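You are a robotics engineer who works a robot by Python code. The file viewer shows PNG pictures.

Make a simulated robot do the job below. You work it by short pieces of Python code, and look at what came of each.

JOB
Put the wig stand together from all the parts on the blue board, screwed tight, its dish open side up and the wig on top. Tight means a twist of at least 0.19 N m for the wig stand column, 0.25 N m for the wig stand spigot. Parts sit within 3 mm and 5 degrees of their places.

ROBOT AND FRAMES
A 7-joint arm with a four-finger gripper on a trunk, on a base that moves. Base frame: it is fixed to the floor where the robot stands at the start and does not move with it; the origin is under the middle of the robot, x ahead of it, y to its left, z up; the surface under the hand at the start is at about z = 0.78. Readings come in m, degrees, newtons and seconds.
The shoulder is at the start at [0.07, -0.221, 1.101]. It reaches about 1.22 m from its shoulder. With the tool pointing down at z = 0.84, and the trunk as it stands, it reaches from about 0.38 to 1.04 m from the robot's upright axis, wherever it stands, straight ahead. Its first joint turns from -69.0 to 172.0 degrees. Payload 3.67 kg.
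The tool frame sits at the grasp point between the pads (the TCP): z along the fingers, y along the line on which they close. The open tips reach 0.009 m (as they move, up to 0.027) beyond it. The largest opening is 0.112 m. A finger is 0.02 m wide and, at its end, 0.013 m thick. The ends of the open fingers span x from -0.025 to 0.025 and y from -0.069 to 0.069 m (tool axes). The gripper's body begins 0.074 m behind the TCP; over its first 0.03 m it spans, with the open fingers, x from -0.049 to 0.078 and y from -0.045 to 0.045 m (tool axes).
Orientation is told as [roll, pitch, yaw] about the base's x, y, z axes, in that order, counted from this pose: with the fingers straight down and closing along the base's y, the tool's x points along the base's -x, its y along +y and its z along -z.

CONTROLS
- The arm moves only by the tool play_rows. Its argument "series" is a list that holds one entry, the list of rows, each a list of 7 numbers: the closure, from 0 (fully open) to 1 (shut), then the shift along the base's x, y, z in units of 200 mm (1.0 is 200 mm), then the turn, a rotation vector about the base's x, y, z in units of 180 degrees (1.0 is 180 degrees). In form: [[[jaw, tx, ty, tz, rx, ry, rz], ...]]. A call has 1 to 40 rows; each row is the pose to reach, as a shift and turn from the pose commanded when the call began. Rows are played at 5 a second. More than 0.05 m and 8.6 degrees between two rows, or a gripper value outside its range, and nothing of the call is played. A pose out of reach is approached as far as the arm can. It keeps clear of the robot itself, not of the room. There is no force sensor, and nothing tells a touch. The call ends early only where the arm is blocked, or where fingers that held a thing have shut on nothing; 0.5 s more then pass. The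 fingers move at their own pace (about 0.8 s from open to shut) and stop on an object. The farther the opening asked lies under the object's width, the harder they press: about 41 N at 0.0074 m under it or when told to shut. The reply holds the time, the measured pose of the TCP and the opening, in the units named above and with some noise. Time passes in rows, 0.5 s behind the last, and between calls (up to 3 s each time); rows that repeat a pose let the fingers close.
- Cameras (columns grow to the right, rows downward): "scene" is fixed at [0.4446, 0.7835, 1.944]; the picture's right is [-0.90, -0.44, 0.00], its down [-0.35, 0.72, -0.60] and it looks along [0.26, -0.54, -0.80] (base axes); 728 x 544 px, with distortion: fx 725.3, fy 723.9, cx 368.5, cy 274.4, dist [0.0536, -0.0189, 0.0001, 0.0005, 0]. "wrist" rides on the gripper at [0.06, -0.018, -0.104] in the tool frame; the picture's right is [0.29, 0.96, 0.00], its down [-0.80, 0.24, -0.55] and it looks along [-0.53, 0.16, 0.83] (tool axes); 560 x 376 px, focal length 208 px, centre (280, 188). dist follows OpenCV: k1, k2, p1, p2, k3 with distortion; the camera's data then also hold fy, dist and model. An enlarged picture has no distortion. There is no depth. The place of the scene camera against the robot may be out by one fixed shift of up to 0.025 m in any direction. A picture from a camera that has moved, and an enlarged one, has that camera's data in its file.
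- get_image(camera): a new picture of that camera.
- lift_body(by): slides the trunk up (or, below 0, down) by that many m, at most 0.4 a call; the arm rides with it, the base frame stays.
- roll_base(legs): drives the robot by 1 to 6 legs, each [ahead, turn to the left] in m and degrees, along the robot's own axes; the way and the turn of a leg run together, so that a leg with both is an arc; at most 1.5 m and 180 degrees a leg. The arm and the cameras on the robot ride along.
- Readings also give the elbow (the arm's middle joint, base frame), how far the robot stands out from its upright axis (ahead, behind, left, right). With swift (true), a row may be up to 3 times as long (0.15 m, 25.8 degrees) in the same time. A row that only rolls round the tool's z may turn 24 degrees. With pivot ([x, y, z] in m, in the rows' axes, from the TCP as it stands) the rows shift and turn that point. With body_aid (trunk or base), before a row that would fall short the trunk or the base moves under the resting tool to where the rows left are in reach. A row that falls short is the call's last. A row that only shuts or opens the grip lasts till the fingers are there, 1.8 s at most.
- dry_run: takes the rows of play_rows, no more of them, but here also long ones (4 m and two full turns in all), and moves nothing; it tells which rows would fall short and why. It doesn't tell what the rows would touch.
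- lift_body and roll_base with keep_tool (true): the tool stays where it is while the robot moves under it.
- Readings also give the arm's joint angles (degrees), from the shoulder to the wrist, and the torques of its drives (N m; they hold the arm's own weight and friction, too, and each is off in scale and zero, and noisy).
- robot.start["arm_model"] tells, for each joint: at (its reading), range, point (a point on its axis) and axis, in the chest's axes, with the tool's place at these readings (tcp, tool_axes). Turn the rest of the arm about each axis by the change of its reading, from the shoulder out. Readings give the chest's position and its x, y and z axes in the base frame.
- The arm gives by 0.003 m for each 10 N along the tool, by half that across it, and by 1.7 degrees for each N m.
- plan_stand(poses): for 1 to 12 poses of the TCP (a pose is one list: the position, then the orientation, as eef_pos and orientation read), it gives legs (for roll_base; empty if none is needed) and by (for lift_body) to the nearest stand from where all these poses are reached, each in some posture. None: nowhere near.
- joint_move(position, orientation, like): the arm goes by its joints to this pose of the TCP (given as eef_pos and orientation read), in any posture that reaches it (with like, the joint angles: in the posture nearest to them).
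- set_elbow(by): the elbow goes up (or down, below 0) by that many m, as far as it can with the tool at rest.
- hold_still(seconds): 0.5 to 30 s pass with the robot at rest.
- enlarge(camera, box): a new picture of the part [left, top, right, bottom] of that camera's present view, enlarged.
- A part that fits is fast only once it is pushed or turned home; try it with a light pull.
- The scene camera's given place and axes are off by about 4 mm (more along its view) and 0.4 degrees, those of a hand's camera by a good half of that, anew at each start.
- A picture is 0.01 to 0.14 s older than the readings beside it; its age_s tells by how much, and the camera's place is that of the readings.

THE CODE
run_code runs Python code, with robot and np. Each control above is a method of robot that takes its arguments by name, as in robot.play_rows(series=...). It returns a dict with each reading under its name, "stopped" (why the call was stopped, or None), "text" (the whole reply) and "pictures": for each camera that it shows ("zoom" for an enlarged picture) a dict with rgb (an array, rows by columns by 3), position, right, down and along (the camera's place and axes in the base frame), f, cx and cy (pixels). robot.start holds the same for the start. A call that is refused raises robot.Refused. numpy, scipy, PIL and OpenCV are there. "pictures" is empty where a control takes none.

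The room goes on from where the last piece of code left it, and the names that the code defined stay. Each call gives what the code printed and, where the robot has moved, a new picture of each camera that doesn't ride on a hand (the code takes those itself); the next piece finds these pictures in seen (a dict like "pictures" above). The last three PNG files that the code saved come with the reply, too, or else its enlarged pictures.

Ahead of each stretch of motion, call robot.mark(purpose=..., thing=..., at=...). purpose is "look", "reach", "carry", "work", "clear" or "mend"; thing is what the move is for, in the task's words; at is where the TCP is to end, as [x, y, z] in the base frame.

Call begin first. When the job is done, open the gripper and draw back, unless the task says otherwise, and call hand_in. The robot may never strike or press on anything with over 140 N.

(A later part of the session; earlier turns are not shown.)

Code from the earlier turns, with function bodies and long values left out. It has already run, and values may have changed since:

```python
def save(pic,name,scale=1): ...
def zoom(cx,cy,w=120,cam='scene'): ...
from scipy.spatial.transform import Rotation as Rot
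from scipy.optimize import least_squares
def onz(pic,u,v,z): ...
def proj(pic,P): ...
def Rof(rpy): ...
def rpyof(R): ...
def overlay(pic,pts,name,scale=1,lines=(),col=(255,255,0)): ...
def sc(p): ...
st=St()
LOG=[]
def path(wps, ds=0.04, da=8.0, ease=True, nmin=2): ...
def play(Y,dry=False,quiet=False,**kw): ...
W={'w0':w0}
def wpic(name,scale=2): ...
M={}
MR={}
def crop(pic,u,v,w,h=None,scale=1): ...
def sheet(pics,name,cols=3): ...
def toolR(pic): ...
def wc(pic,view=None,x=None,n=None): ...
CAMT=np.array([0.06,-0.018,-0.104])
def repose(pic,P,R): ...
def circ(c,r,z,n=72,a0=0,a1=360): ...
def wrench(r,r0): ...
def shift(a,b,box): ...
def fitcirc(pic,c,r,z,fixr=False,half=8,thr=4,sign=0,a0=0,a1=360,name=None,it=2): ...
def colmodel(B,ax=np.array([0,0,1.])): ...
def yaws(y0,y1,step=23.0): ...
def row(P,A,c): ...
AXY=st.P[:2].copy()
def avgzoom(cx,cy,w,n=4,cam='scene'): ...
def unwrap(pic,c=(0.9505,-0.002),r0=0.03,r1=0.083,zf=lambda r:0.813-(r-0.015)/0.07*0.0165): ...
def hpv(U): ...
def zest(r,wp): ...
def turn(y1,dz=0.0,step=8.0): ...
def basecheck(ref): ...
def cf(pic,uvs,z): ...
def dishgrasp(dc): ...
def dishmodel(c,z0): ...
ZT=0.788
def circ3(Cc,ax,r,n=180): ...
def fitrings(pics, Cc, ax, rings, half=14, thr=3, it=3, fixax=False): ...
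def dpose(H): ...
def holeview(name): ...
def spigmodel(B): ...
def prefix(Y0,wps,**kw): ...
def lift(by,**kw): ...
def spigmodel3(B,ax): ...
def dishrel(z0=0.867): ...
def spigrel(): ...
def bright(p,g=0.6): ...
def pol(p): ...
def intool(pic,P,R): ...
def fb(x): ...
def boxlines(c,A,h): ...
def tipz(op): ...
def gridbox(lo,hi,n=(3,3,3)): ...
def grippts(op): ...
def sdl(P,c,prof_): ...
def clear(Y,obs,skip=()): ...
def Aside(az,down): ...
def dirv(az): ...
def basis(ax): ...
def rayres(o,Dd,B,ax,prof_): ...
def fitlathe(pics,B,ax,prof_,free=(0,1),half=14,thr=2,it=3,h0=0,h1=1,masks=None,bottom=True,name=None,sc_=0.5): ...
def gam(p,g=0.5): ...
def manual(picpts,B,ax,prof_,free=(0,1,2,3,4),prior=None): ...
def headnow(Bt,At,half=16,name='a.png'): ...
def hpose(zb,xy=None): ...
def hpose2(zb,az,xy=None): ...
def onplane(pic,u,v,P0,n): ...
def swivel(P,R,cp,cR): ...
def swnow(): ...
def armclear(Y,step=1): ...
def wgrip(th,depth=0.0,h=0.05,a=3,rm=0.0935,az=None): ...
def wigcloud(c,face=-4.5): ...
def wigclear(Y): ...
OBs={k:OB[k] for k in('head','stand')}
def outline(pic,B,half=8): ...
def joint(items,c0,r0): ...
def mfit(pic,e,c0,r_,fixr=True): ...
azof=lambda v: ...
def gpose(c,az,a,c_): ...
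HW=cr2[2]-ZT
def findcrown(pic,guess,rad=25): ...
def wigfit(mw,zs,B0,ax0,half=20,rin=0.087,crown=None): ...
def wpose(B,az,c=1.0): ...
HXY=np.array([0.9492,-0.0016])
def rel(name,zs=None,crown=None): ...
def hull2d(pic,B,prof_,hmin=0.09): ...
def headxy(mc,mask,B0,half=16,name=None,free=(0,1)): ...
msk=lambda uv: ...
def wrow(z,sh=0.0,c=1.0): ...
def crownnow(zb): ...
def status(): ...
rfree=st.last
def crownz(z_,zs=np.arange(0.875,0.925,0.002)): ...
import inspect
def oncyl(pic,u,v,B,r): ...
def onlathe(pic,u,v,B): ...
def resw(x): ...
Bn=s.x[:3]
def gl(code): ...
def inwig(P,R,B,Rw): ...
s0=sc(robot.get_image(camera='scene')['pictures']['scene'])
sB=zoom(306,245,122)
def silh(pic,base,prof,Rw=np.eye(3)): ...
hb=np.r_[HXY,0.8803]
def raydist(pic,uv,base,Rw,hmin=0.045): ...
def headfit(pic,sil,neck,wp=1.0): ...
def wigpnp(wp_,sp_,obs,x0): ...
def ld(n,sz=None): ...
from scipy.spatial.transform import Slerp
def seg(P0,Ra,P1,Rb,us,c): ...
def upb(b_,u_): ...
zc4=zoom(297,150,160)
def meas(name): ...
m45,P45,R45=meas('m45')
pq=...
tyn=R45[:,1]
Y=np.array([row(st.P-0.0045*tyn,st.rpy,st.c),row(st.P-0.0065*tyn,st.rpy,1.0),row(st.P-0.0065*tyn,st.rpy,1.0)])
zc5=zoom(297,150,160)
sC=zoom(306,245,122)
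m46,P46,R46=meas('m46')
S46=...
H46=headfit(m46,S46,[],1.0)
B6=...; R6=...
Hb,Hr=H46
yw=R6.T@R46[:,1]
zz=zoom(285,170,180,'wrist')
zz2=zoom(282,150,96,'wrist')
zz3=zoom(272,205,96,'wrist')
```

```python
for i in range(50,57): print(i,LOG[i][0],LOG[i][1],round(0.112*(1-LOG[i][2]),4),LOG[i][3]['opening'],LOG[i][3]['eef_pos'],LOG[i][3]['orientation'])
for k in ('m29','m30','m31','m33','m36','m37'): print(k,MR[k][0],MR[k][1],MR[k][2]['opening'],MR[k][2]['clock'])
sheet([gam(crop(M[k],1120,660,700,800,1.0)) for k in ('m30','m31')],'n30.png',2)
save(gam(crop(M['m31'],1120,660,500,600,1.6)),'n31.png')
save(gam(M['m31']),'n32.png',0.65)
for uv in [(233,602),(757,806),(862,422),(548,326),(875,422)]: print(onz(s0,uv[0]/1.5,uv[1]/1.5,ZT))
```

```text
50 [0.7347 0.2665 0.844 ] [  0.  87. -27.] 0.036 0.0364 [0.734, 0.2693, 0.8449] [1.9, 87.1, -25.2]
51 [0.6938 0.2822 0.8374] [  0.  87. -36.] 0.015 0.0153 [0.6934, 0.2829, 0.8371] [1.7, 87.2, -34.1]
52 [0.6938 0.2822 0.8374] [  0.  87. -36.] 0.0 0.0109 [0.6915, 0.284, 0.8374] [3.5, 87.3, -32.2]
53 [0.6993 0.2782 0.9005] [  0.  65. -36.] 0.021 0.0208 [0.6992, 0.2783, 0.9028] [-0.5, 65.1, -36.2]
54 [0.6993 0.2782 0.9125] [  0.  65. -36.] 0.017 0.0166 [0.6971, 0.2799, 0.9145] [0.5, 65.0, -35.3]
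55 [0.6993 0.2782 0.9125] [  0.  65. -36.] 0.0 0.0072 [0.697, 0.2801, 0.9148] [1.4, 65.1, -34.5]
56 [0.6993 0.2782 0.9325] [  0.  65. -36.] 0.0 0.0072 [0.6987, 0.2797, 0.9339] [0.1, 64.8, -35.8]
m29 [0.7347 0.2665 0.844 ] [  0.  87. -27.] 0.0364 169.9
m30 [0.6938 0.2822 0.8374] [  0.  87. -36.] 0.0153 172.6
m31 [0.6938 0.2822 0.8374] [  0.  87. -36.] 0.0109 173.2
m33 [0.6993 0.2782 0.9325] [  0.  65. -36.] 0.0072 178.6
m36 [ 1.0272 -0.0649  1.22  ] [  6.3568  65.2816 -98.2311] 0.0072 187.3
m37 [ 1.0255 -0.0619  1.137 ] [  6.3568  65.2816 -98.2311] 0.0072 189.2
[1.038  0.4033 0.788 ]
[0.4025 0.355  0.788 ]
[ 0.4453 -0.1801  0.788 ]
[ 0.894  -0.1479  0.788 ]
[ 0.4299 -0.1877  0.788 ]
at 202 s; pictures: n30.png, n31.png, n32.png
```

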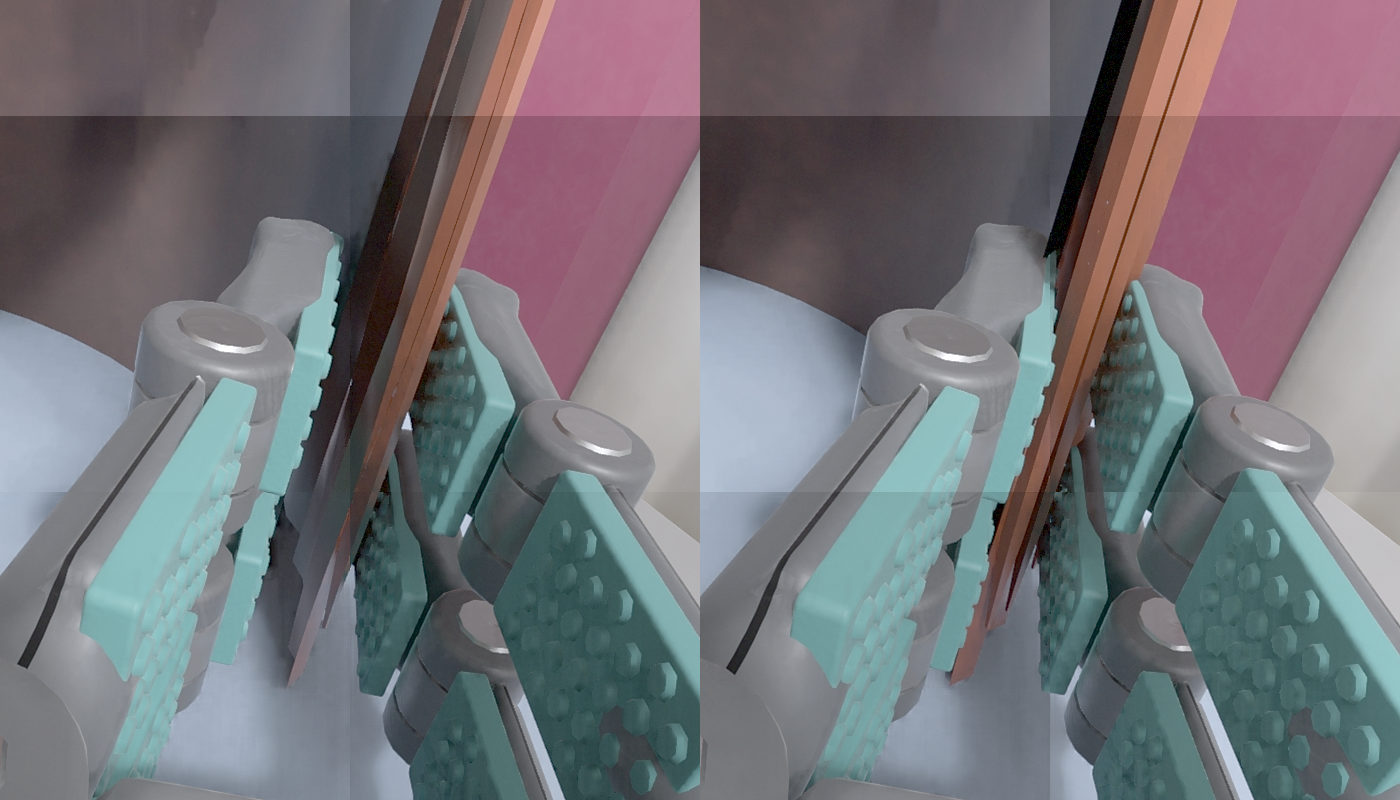

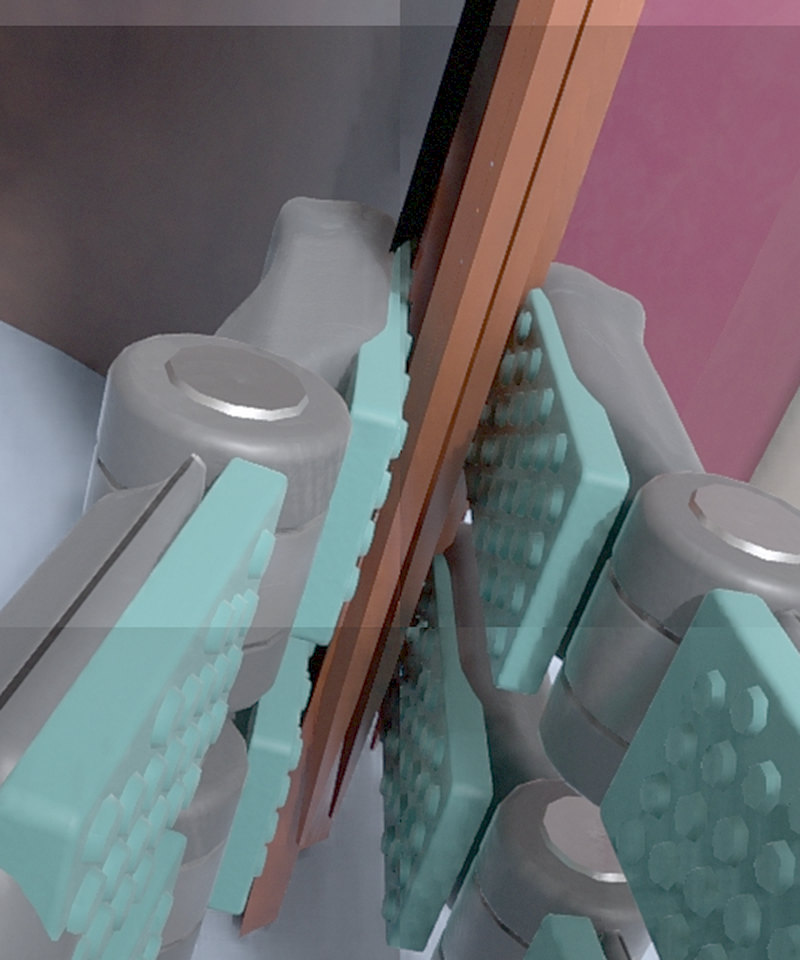

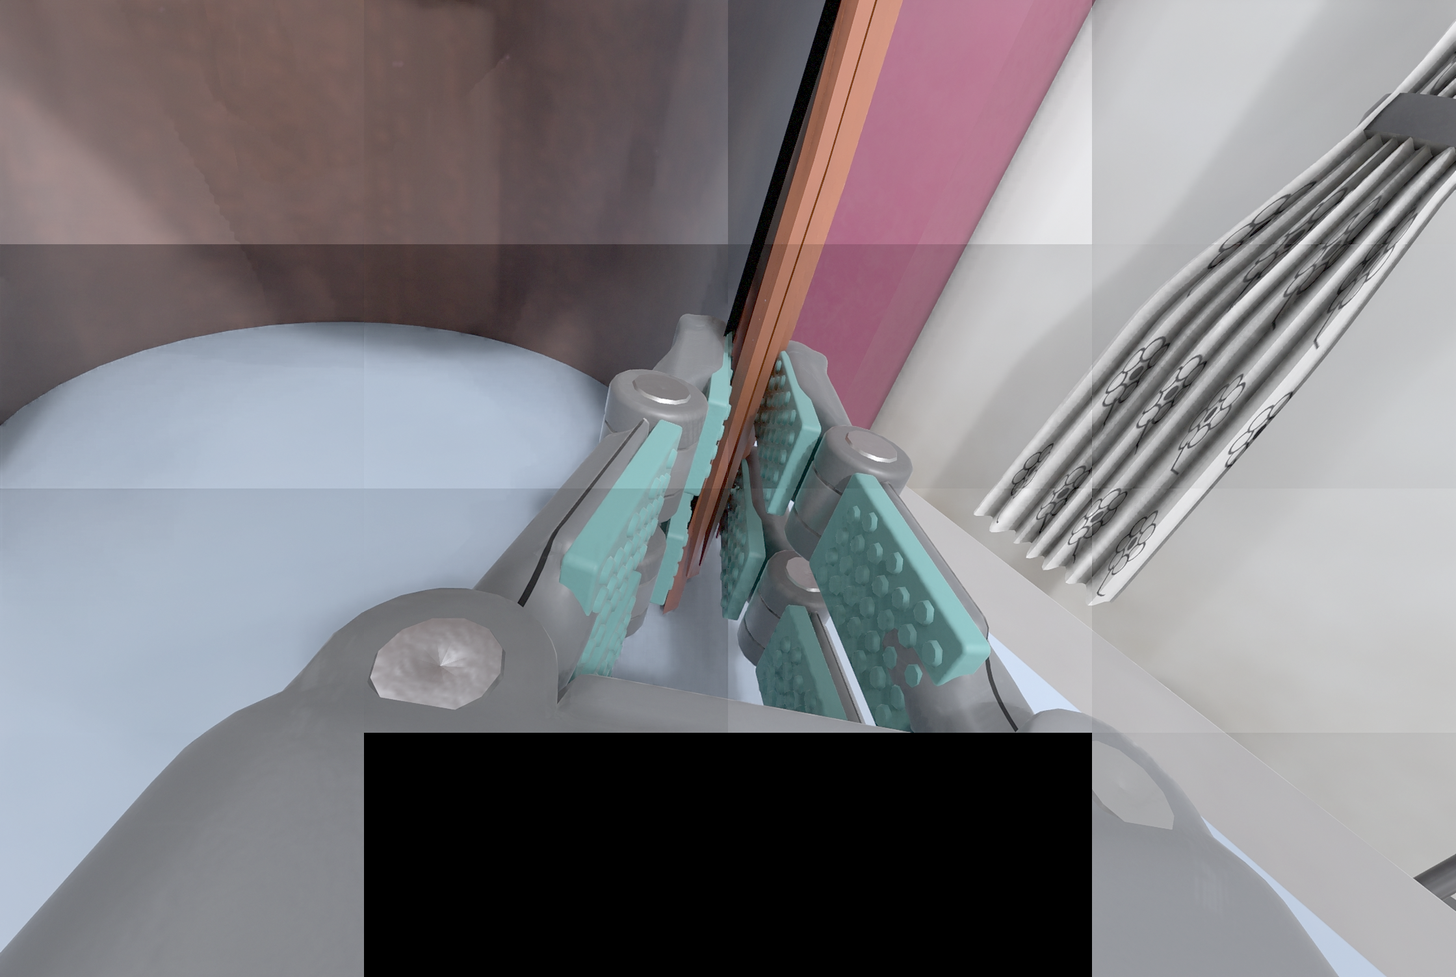

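```python
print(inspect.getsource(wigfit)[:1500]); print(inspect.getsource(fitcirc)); 
def hemfit(pic,pts,z=ZT,r0=None):
    Q=np.array([onz(pic,u,v,z) for u,v in pts])
    s=least_squares(lambda x:np.r_[np.hypot(*(Q[:,:2]-x[:2]).T)-x[2],(x[2]-0.087)*(10 if r0 else 0.01)],np.r_[Q[:,:2].mean(0)+0.05*(pic['position'][:2]-Q[:,:2].mean(0))/0.2,0.087]); return s.x,s.fun
p31=wc(M['m31']); 
x,f_=hemfit(p31,np.array([(1,424),(60,386),(130,353),(230,329),(340,321),(440,329),(530,349),(600,381)])/0.65); print(x,(f_*1e3).round(1))
x,f_=hemfit(p31,np.array([(1,424),(60,386),(130,353),(230,329),(340,321),(440,329),(530,349),(600,381)])/0.65,r0=1); print(x,(f_*1e3).round(1))
c31_=x[:2]; cr=crop(p31,1120,660,500,600,1.6); E2=onz(cr,243,936,ZT); print('E2',E2,np.hypot(*(E2[:2]-c31_)),azof(E2[:2]-c31_))
T31=toolR(M['m31']); P31=M['m31']['position']-T31@CAMT; print(P31,rpyof(T31),azof(T31[:2,1]))
nn=T31[:,1]; tt=np.cross([0,0,1],nn)
for c_ in [(0.025,-0.0055,0.026),(-0.025,-0.0055,0.026),(0.025,0.0055,0.026)]:
    q=P31+T31@np.array(c_)-np.r_[c31_,ZT]; print('rho,s,h',q@nn,q@tt,q[2],'az rel E2',azof(q[:2])-azof(E2[:2]-c31_))
q=E2-np.r_[c31_,ZT]; print('E2 rho,s',q@nn,q@tt)
ov=overlay(gam(cr),[P31+T31@np.array(c_) for c_ in [(0.025,-0.0055,0.026),(0.025,0.0055,0.026),(0.025,-0.0185,0.026),(0.025,0.0185,0.026),(0.025,-0.0055,-0.007),(0.025,0.0055,-0.007),(-0.025,0.0055,0.026),(-0.025,0.0055,-0.007),(0.005,0.0055,0.026),(0.005,0.0055,-0.007)]],'n33.png',1.0)
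```

```text
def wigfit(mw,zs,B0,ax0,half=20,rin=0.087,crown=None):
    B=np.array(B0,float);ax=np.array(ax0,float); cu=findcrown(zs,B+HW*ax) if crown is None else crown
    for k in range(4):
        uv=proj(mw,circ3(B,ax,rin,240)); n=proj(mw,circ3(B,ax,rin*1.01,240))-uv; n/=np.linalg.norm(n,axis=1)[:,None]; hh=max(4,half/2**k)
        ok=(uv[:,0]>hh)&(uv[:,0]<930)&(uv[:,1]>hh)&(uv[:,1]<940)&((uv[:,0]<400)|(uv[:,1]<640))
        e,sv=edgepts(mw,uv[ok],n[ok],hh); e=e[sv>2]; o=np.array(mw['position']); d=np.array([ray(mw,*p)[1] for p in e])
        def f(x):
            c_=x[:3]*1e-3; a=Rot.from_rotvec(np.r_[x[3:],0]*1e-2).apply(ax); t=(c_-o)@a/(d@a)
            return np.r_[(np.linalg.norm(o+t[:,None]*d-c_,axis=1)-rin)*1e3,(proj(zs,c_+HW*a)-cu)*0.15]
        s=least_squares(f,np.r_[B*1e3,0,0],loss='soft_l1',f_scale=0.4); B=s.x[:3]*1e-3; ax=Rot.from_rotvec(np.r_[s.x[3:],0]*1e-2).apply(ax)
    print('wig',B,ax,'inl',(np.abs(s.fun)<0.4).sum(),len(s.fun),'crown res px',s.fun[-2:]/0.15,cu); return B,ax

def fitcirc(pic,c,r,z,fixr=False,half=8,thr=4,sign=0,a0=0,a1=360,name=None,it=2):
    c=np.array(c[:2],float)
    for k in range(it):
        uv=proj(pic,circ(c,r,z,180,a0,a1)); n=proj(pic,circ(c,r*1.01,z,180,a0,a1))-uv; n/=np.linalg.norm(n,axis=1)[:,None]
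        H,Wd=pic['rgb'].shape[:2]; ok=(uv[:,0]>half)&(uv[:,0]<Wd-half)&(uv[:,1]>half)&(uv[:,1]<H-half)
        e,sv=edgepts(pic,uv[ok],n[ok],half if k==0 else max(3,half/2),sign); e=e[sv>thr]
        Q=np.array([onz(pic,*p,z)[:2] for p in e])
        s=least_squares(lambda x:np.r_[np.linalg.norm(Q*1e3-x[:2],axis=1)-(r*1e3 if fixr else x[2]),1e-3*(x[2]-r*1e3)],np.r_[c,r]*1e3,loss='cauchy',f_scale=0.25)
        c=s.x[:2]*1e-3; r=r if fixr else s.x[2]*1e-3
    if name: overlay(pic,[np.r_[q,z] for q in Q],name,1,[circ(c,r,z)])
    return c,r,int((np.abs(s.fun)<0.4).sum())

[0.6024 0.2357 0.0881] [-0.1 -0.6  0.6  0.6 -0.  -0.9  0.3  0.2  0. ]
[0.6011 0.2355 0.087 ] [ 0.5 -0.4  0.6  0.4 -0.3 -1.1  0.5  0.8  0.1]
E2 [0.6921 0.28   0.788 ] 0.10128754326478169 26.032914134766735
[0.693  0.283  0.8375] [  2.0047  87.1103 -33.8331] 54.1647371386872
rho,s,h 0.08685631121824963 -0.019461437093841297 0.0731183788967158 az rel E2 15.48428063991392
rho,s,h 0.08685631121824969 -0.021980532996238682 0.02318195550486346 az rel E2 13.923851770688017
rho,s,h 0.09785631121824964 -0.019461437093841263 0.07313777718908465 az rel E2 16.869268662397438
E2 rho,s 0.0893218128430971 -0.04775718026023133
at 202 s; pictures: n33.png
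```

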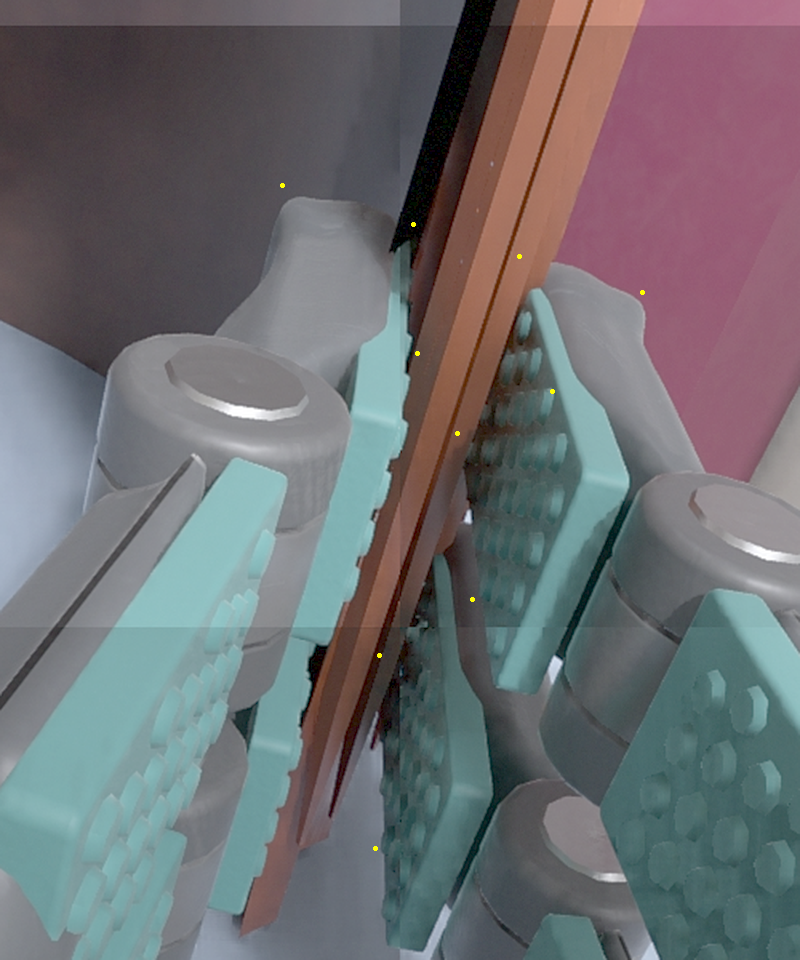

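```python
st.P=P46.copy(); st.rpy=rpyof(R46); st.R=R46.copy()
Bm=B6+[0.0005,-0.001,0.0005]; Wt6=R46.T@(Bm-P46); RW6=R46.T@R6; print(Wt6,RW6[:,2])
HM=np.array([0.949,-0.001])
def wtool(B,Rw,c=1.0,Wt_=None,RW_=None):
    Wt_=Wt6 if Wt_ is None else Wt_; RW_=RW6 if RW_ is None else RW_
    Rt=Rw@RW_.T; return (np.array(B,float)-Rt@Wt_,rpyof(Rt),c)
Rup=Rot.align_vectors([[0,0,1]],[R6[:,2]])[0].as_matrix()@R6; sl=Slerp([0,1],Rot.from_matrix([R6,Rup]))
h0=(1.025-Bm[2])/R6[2,2]; X0=Bm+h0*R6[:,2]; X1=np.r_[HM+0.003*dirv(-26)[:2],1.025]; print(h0,X0,X1)
Y=[]
for dz,ux,ur in [(1,0.45,0.0),(5,0.85,0.06),(14,1,0.2),(28,1,0.42),(45,1,0.66),(62,1,0.86),(74,1,0.96),(80,1,1)]:
    Rw=sl(ur).as_matrix(); Y.append(row(*wtool(X0+(X1-X0)*ux-(h0-dz*1e-3)*Rw[:,2],Rw)))
Y=np.array(Y); print(Y); clear(Y,OBs); clear([row(st.P,st.rpy,1)],OBs)
robot.mark(purpose='mend',thing='wig',at=[float(a) for a in Y[-1,:3]])
try: r=play(Y)
except RuntimeError as e: print(e)
print(wrench(st.last,rfree))
z6=zoom(297,165,260); sC=zoom(306,245,122); print('stand',shift(sB,sC,(120,290,200,400))[0],shift(sB,sC,(560,290,650,420))[0])
sheet([z6,sC],'n34.png',2); wpic('w47'); print('wig px',shift(W['w46'],W['w47'],(130,20,330,65))[0])
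```

```text
[-0.0993 -0.0952  0.0776] [ 0.9571  0.0374 -0.2875]
0.10577508217175231 [ 0.9512 -0.0126  1.025 ] [ 0.9517 -0.0023  1.025 ]
[[  1.028   -0.0718   1.0506   8.5442  64.1222 -96.3962   1.    ]
 [  1.0282  -0.0673   1.054    8.4977  64.6638 -96.4381   1.    ]
 [  1.0283  -0.0653   1.0616   8.3817  65.9277 -96.5436   1.    ]
 [  1.0283  -0.0652   1.0736   8.1742  67.9137 -96.7345   1.    ]
 [  1.0283  -0.0661   1.0884   7.9031  70.0797 -96.9876   1.    ]
 [  1.0281  -0.0677   1.1035   7.63    71.8844 -97.2459   1.    ]
 [  1.028   -0.0689   1.1146   7.4727  72.7866 -97.3957   1.    ]
 [  1.028   -0.0694   1.1202   7.4053  73.1475 -97.4602   1.    ]]
{'head': (0.0015, 'dist-', 1), 'stand': (0.1197, 'dist-', 0), 'table': (0.228, 'dist-', 0)}
{'head': (0.0044, 'dist-', 0), 'stand': (0.121, 'dist-', 0), 'table': (0.227, 'dist-', 0)}
t 203.5 pos [1.0249, -0.0696, 1.1193] ori [5.6, 73.4, -99.0] open 0.0077 stop None
  q [87.0, 47.8, 74.4, 66.9, -0.6, -42.4, 80.7] tau [51.43, 1.67, 18.8, -1.47, 1.47, -0.52, 0.34] elbow [0.5571, -0.4764, 1.3221] chest [0.0004, 0.0, 1.3519]
(array([ 2.7, -0.9, -1. ]), array([-2.41, -1.04,  0.92,  1.36,  0.25, -0.68,  0.02]))
stand [0.0649 0.0451] [-0.1915  2.1949]
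wig px [ 1.1197 -5.884 ]
at 204 s; pictures: scene, n34.png, w47.png
```

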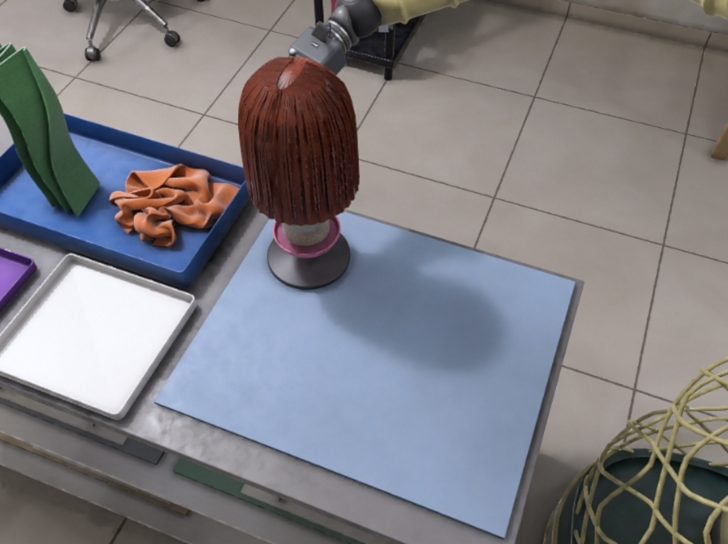

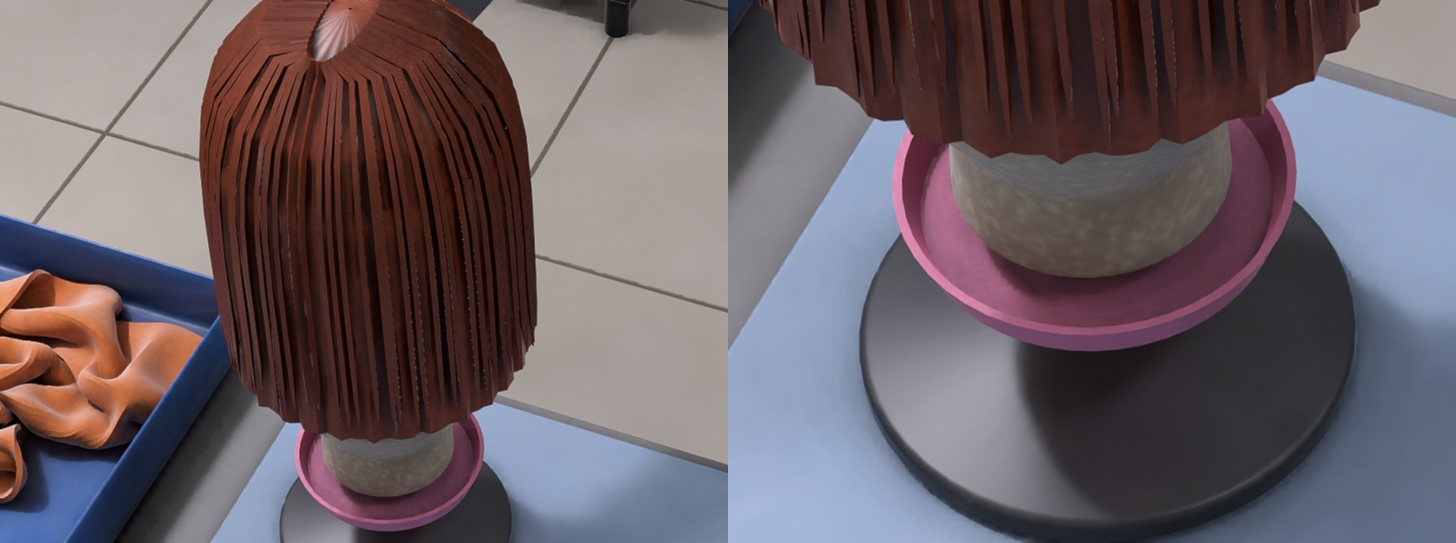

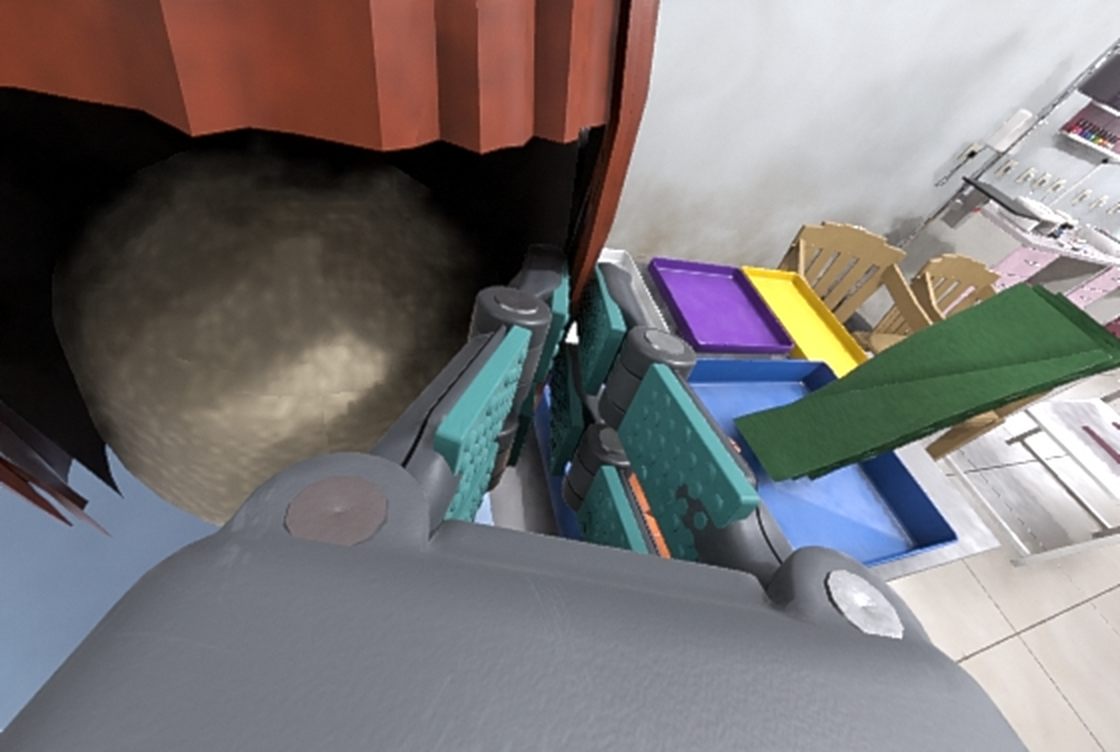

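```python
m47,P47,R47=meas('m47')
def avgpose(n=8):
    Ps=[];Rs=[]
    for i in range(n):
        p=robot.get_image(camera='wrist')['pictures']['wrist']; T=toolR(p); Ps.append(p['position']-T@CAMT); Rs.append(T)
    print('sd',np.std(Ps,0)); return np.mean(Ps,0),Rot.from_matrix(Rs).mean().as_matrix()
print(avgpose(3)[0])
zc6=zoom(297,100,160); save(zc6,'n35.png',1.5)
overlay(crop(gam(m47),700,600,1400,1200),[],'n36.png',0.9,lines=silh(m47,hb,OBs['head'][1][[9,10,11,12,13,14,15,17]]))
overlay(sc(sC),[],'n37.png',1.5,lines=[circ(np.array(AXY),0.066,0.879,100,0,360),circ(np.array(HXY),0.0457,0.8803,100,0,360)])
```

```text
mosaic m47 10.9 s [0. 0. 0.] (829.9, 1120.0, 752.0) (829.9, 1120.0, 752.0)
tool [ 1.0256 -0.0696  1.1191] [  5.4799  73.3359 -99.1543] off [-2.4 -0.1 -1.1] [0.27 0.52 0.15]
sd [0. 0. 0.]
[ 1.0264 -0.0695  1.1188]
at 204 s; pictures: n35.png, n36.png, n37.png
```

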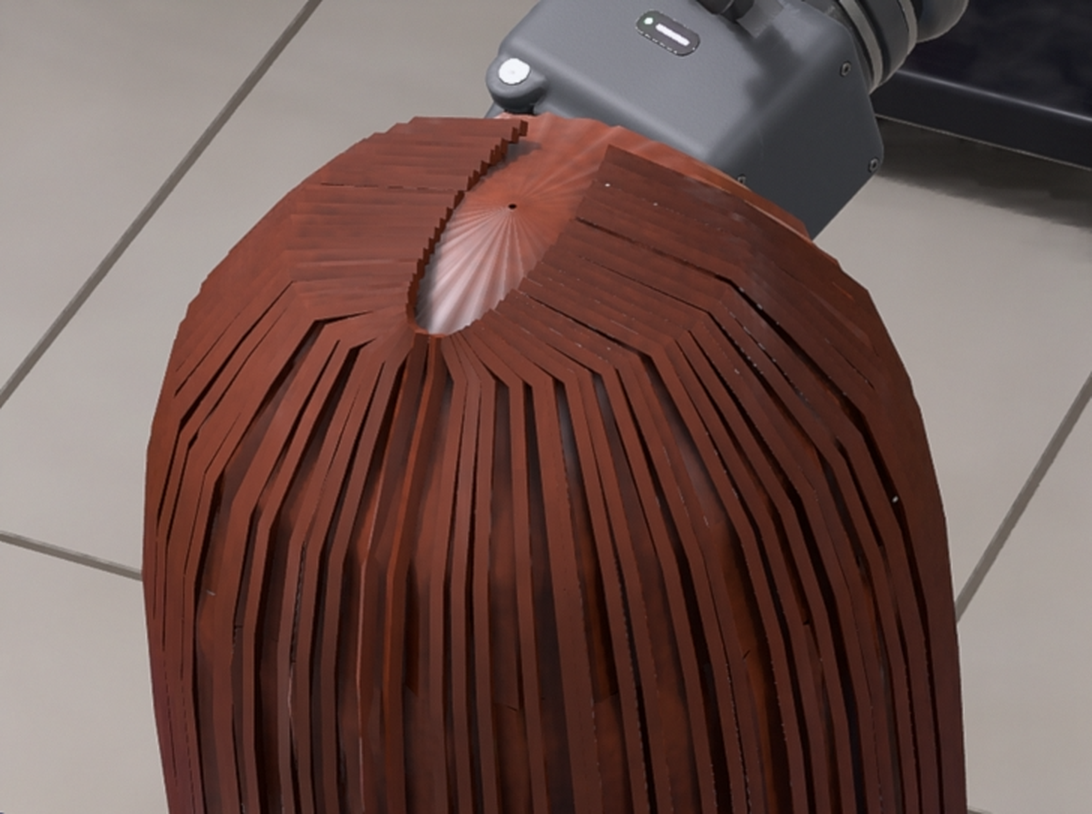

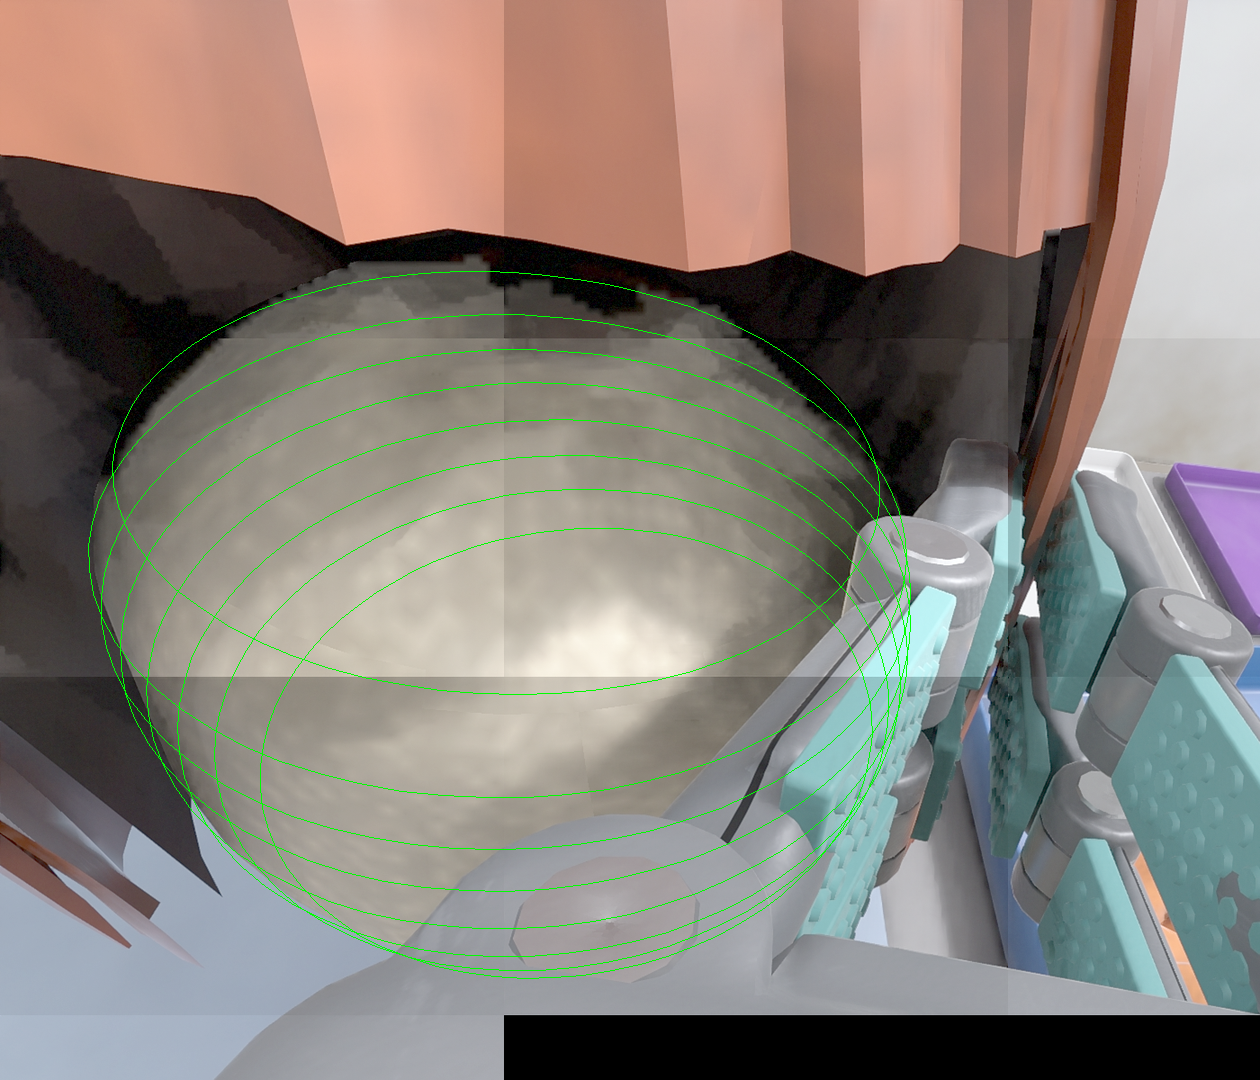

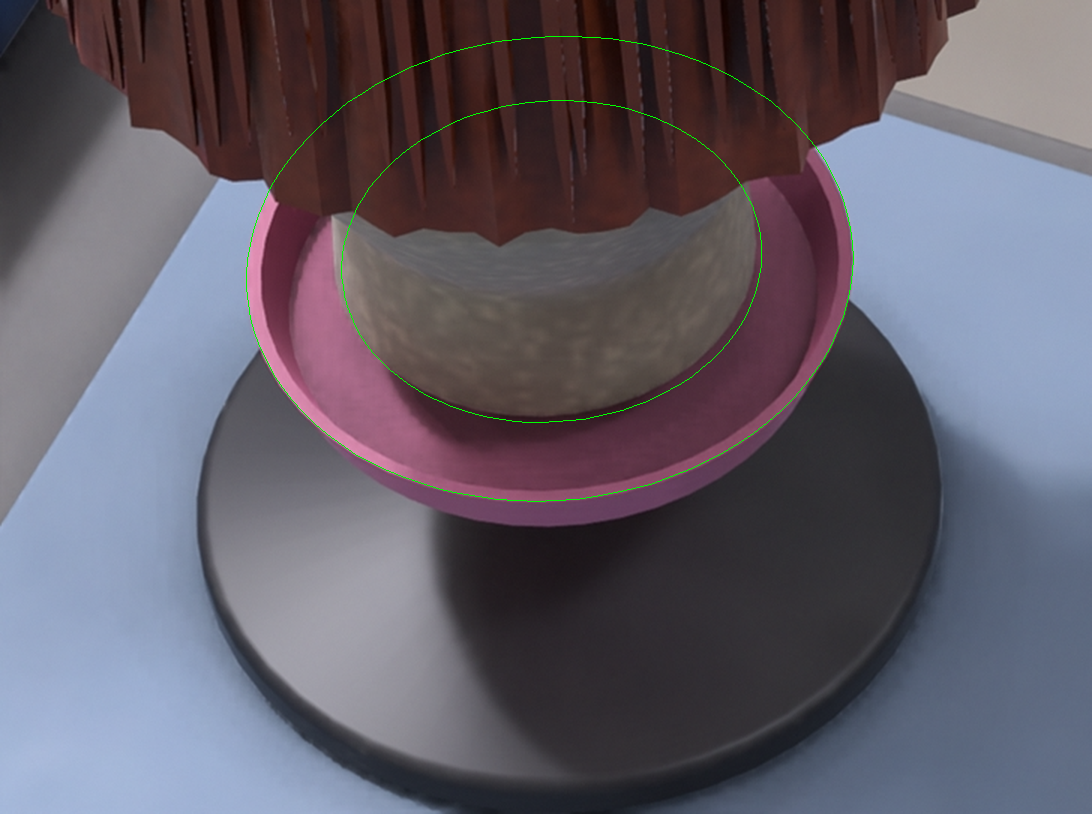

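```python
B7,R7=wigpnp(wc(repose(W['w47'],P47-[0.0005,-0.001,0.0005],R47)),sc(zc6),[np.array(a)/1.8 for a in [(222,897),(203,968),(130,948),(346,246),(689,272),(866,276),(1016,258)]]+[np.array(a)/1.5 for a in [(512.5,206),(427,335),(610,145),(527,121)]],np.r_[0.95,0,1.0,0,0,0])
st.P=P47.copy(); st.rpy=rpyof(R47); st.R=R47.copy()
Bm=B7+[0.0005,-0.001,0.0005]; Wt6=R47.T@(Bm-P47); RW6=R47.T@R7; print(Wt6,RW6[:,2])
Rup=Rot.align_vectors([[0,0,1]],[R7[:,2]])[0].as_matrix()@R7
TB=np.array([0.69,-0.02])
wps=[wtool([0.9505,-0.001,1.07],Rup),wtool([0.947,0.0,1.125],Rup),wtool([0.915,0.002,1.15],Rup),wtool([0.84,-0.002,1.15],Rup),wtool([0.765,-0.01,1.11],Rup),wtool([0.71,-0.018,0.99],Rup),wtool(np.r_[TB,ZT+0.06],Rup),wtool(np.r_[TB,ZT+0.008],Rup)]
Yc=path(wps,ds=0.03); play(Yc,dry=True); clear(Yc,OBs)
WL=wigcloud(np.zeros(3),face=-85)
def wigvs(Y,obs=OBs):
    out=[]
    for y in Y:
        Rt=Rof(y[3:6]); Q=(WL@RW6.T+Wt6)@Rt.T+y[:3]; out.append(round(min(sdl(Q,*obs[k]).min() for k in obs)*1e3))
    print(out)
wigvs(Yc); print(Yc[-1])
```

```text
wig B [ 0.9465 -0.0015  1.    ] rot [0.8 0.7 0.2] axis [ 0.0115 -0.0135  0.9998] c14 [ 0.9481 -0.0034  1.14  ] crown [ 0.9493 -0.0049  1.2489] 
 [ 0.4 -1.  -1.5 -1.2  0.4  1.3 -0.4  0.8 -0.1 -0.7 -0.  -0.   2.1 -0.1  0.2 -0.4  0.4 -0.1  0.3  1.  -0.1  2. ]
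[-0.0982 -0.0961  0.0766] [ 0.9545  0.0419 -0.2951]
24 rows; every row is in reach
{'head': (0.02, 'dist-', 0), 'stand': (0.1123, 'dist+', 23), 'table': (0.0963, 'dist-', 23)}
[5, 6, 10, 22, 38, 41, 34, 28, 30, 28, 24, 25, 31, 38, 47, 55, 61, 68, 74, 79, 84, 80, 75, 74]
[  0.7673  -0.0854   0.9163   8.0724  72.6592 -96.6751   1.    ]
at 204 s; pictures: scene
```

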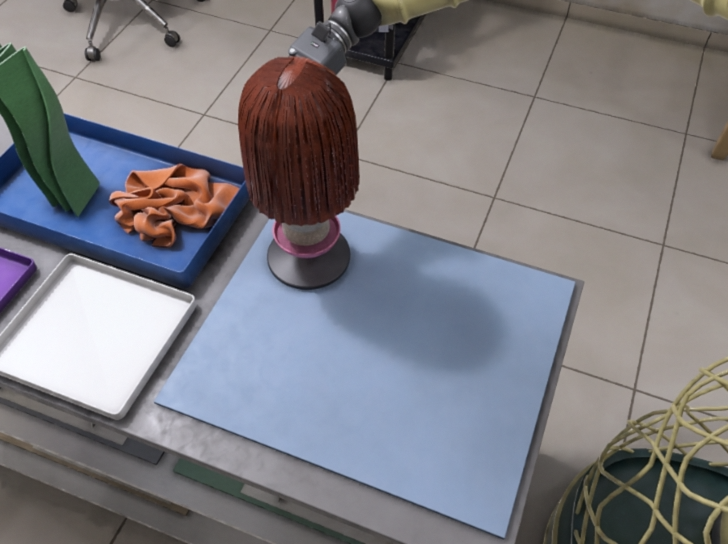

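```python
Yc=np.r_[Yc,[row(*wtool(np.r_[TB,ZT+0.003],Rup)),row(*wtool(np.r_[TB,ZT+0.0005],Rup))]]
robot.mark(purpose='mend',thing='wig',at=[float(a) for a in Yc[-1,:3]])
try: r=play(Yc)
except RuntimeError as e: print(e)
m48,P48,R48=meas('m48'); save(gam(m48),'n38.png',0.65)
u,v=proj(s0,np.r_[TB,ZT+0.12]); z7=zoom(u,v,240); save(z7,'n39.png',1.5)
```

```text
t 209.0 pos [0.7681, -0.0863, 0.9114] ori [8.3, 72.6, -96.2] open 0.0077 stop None
  q [60.9, 63.7, 84.2, 98.0, 5.7, -24.2, 53.4] tau [35.08, 15.43, 17.98, 6.19, 0.8, -1.17, 0.31] elbow [0.4314, -0.5936, 1.2198] chest [0.0003, -0.0002, 1.3518]
mosaic m48 9.0 s [0. 0. 0.] (829.9, 1120.0, 752.0) (829.9, 1120.0, 752.0)
tool [ 0.7686 -0.0864  0.9104] [  8.2892  72.6001 -96.2385] off [ 1.3 -0.9  1.5] [-0.07 -0.06  0.23]
at 209 s; pictures: scene, n38.png, n39.png
```

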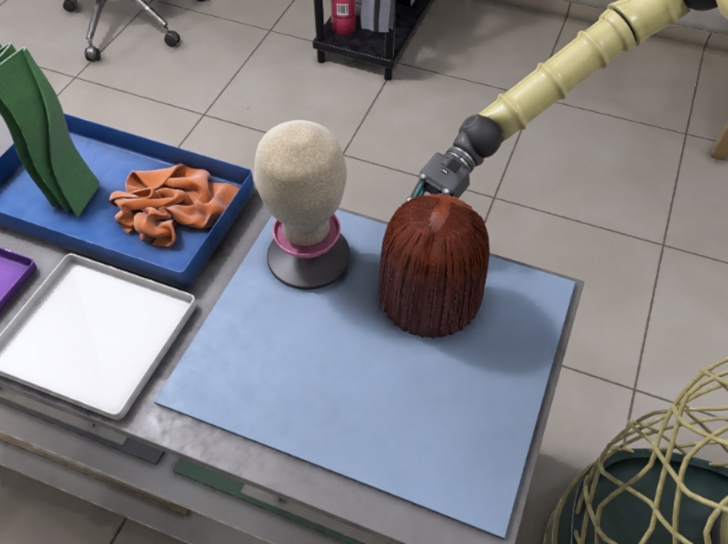

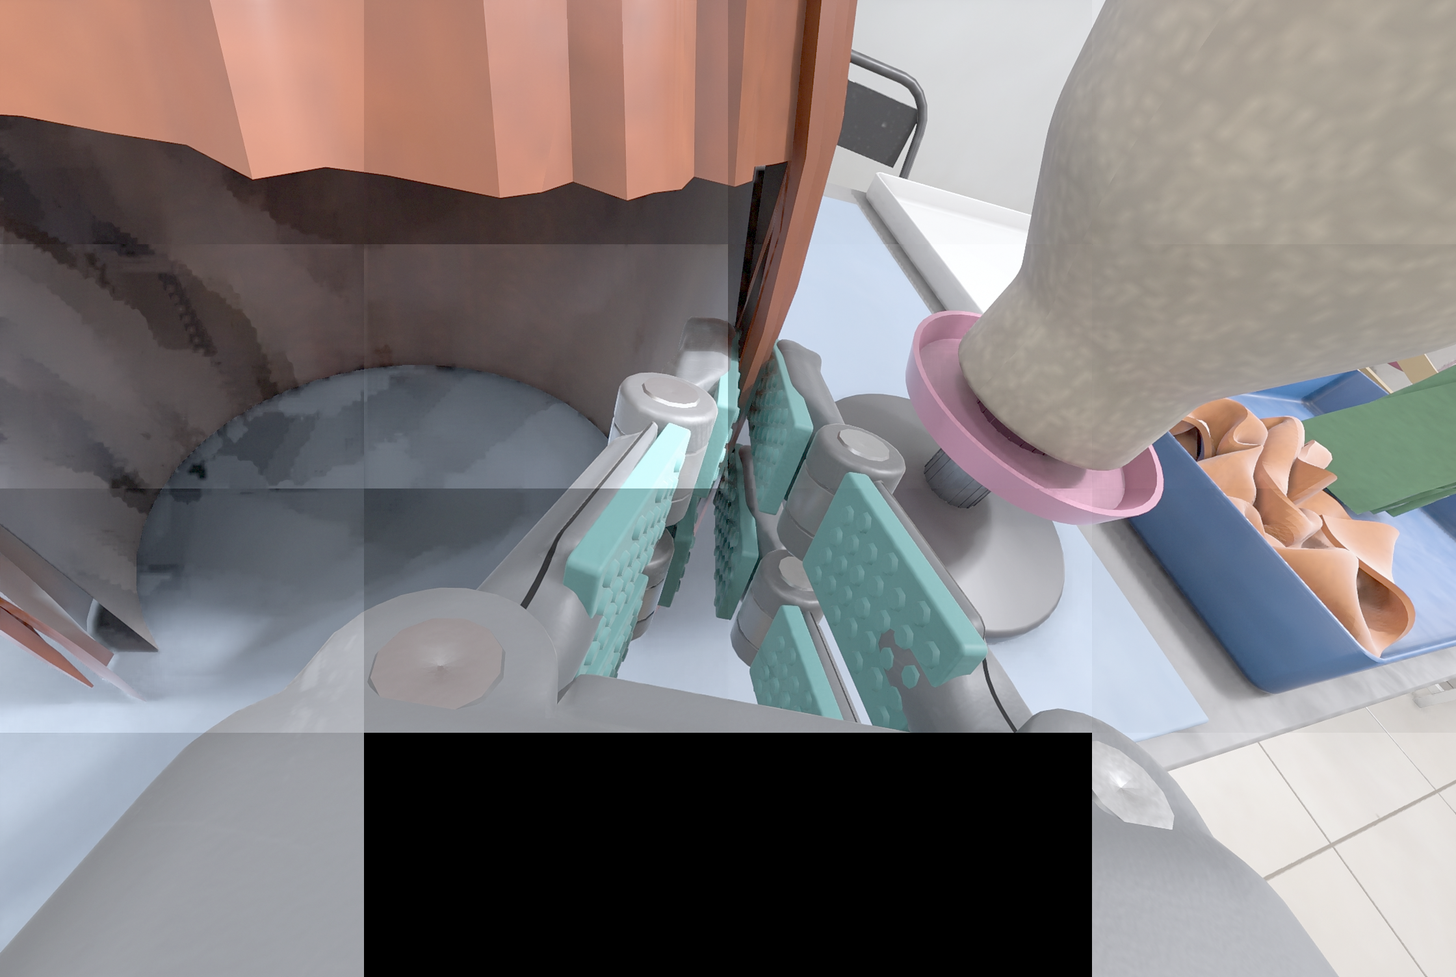

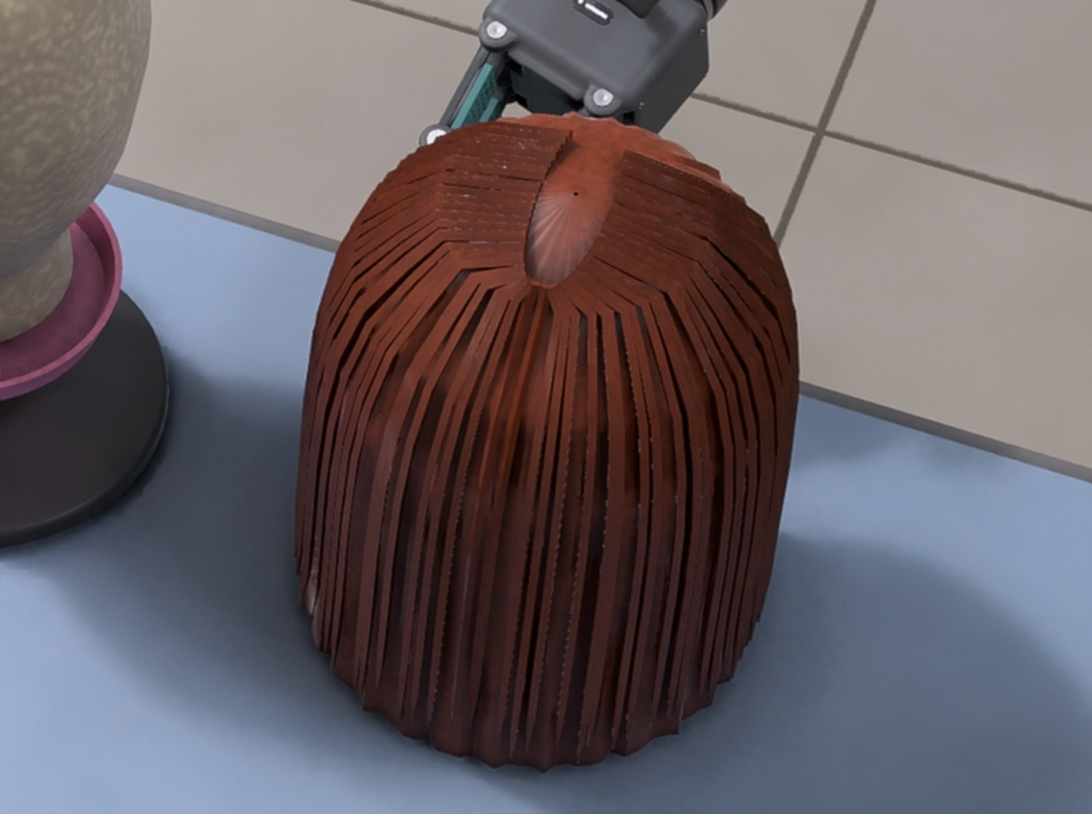

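```python
Bp=P48+R48@Wt6; Rp=R48@RW6; print('pred',Bp,Rp[:,2])
u,v=proj(s0,np.r_[TB,ZT+0.23]); z8=sc(zoom(u,v,122))
Bf,af=wigfit(m48,z8,Bp,Rp[:,2])
x,f_=hemfit(m48,np.array([(158,652),(137,600),(137,550),(160,492),(225,425),(300,385),(400,364),(500,374),(560,398),(605,432)])/0.65); print(x,(f_*1e3).round(1))
cu=findcrown(z8,Bp+[0,0,HW]); print('crown if on board',onz(z8,*cu,ZT+HW))
q=P48+R48@[0.025,-0.00385,0.026]-Bf; print('top corner r,az,h',np.hypot(*q[:2]),azof(q[:2]),q[2],'normal az',azof(R48[:2,1]))
E1=onz(m48,158/0.65,652/0.65,Bf[2]); print('E1 lining az',azof(E1[:2]-Bf[:2]),np.hypot(*(E1-Bf)[:2]))
overlay(gam(m48),[],'n40.png',0.65,lines=[circ3(Bf,af,0.087,200)]+silh(m48,hb,OBs['head'][1][[1,2,4,6,8,9,10,11]])+[circ(np.array(AXY),0.066,0.879,80,0,360)])
```

```text
pred [ 0.6912 -0.0214  0.7899] [-0.001   0.0012  1.    ]
wig [ 0.6904 -0.0208  0.7909] [-0.0013  0.0066  1.    ] inl 19 19 crown res px [-0.0191 -0.014 ] [372.031  224.7055]
[ 0.6909 -0.0195  0.0893] [ 0.1  0.   0.  -0.1 -0.4  0.1  0.4 -0.  -0.1 -0.   0. ]
crown if on board [ 0.6908 -0.0215  1.037 ]
top corner r,az,h 0.08819521684993883 -22.106264540055662 0.13549695544853124 normal az -14.15322175665819
E1 lining az -139.53815850145838 0.08772080927418516
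at 209 s; pictures: n40.png
```

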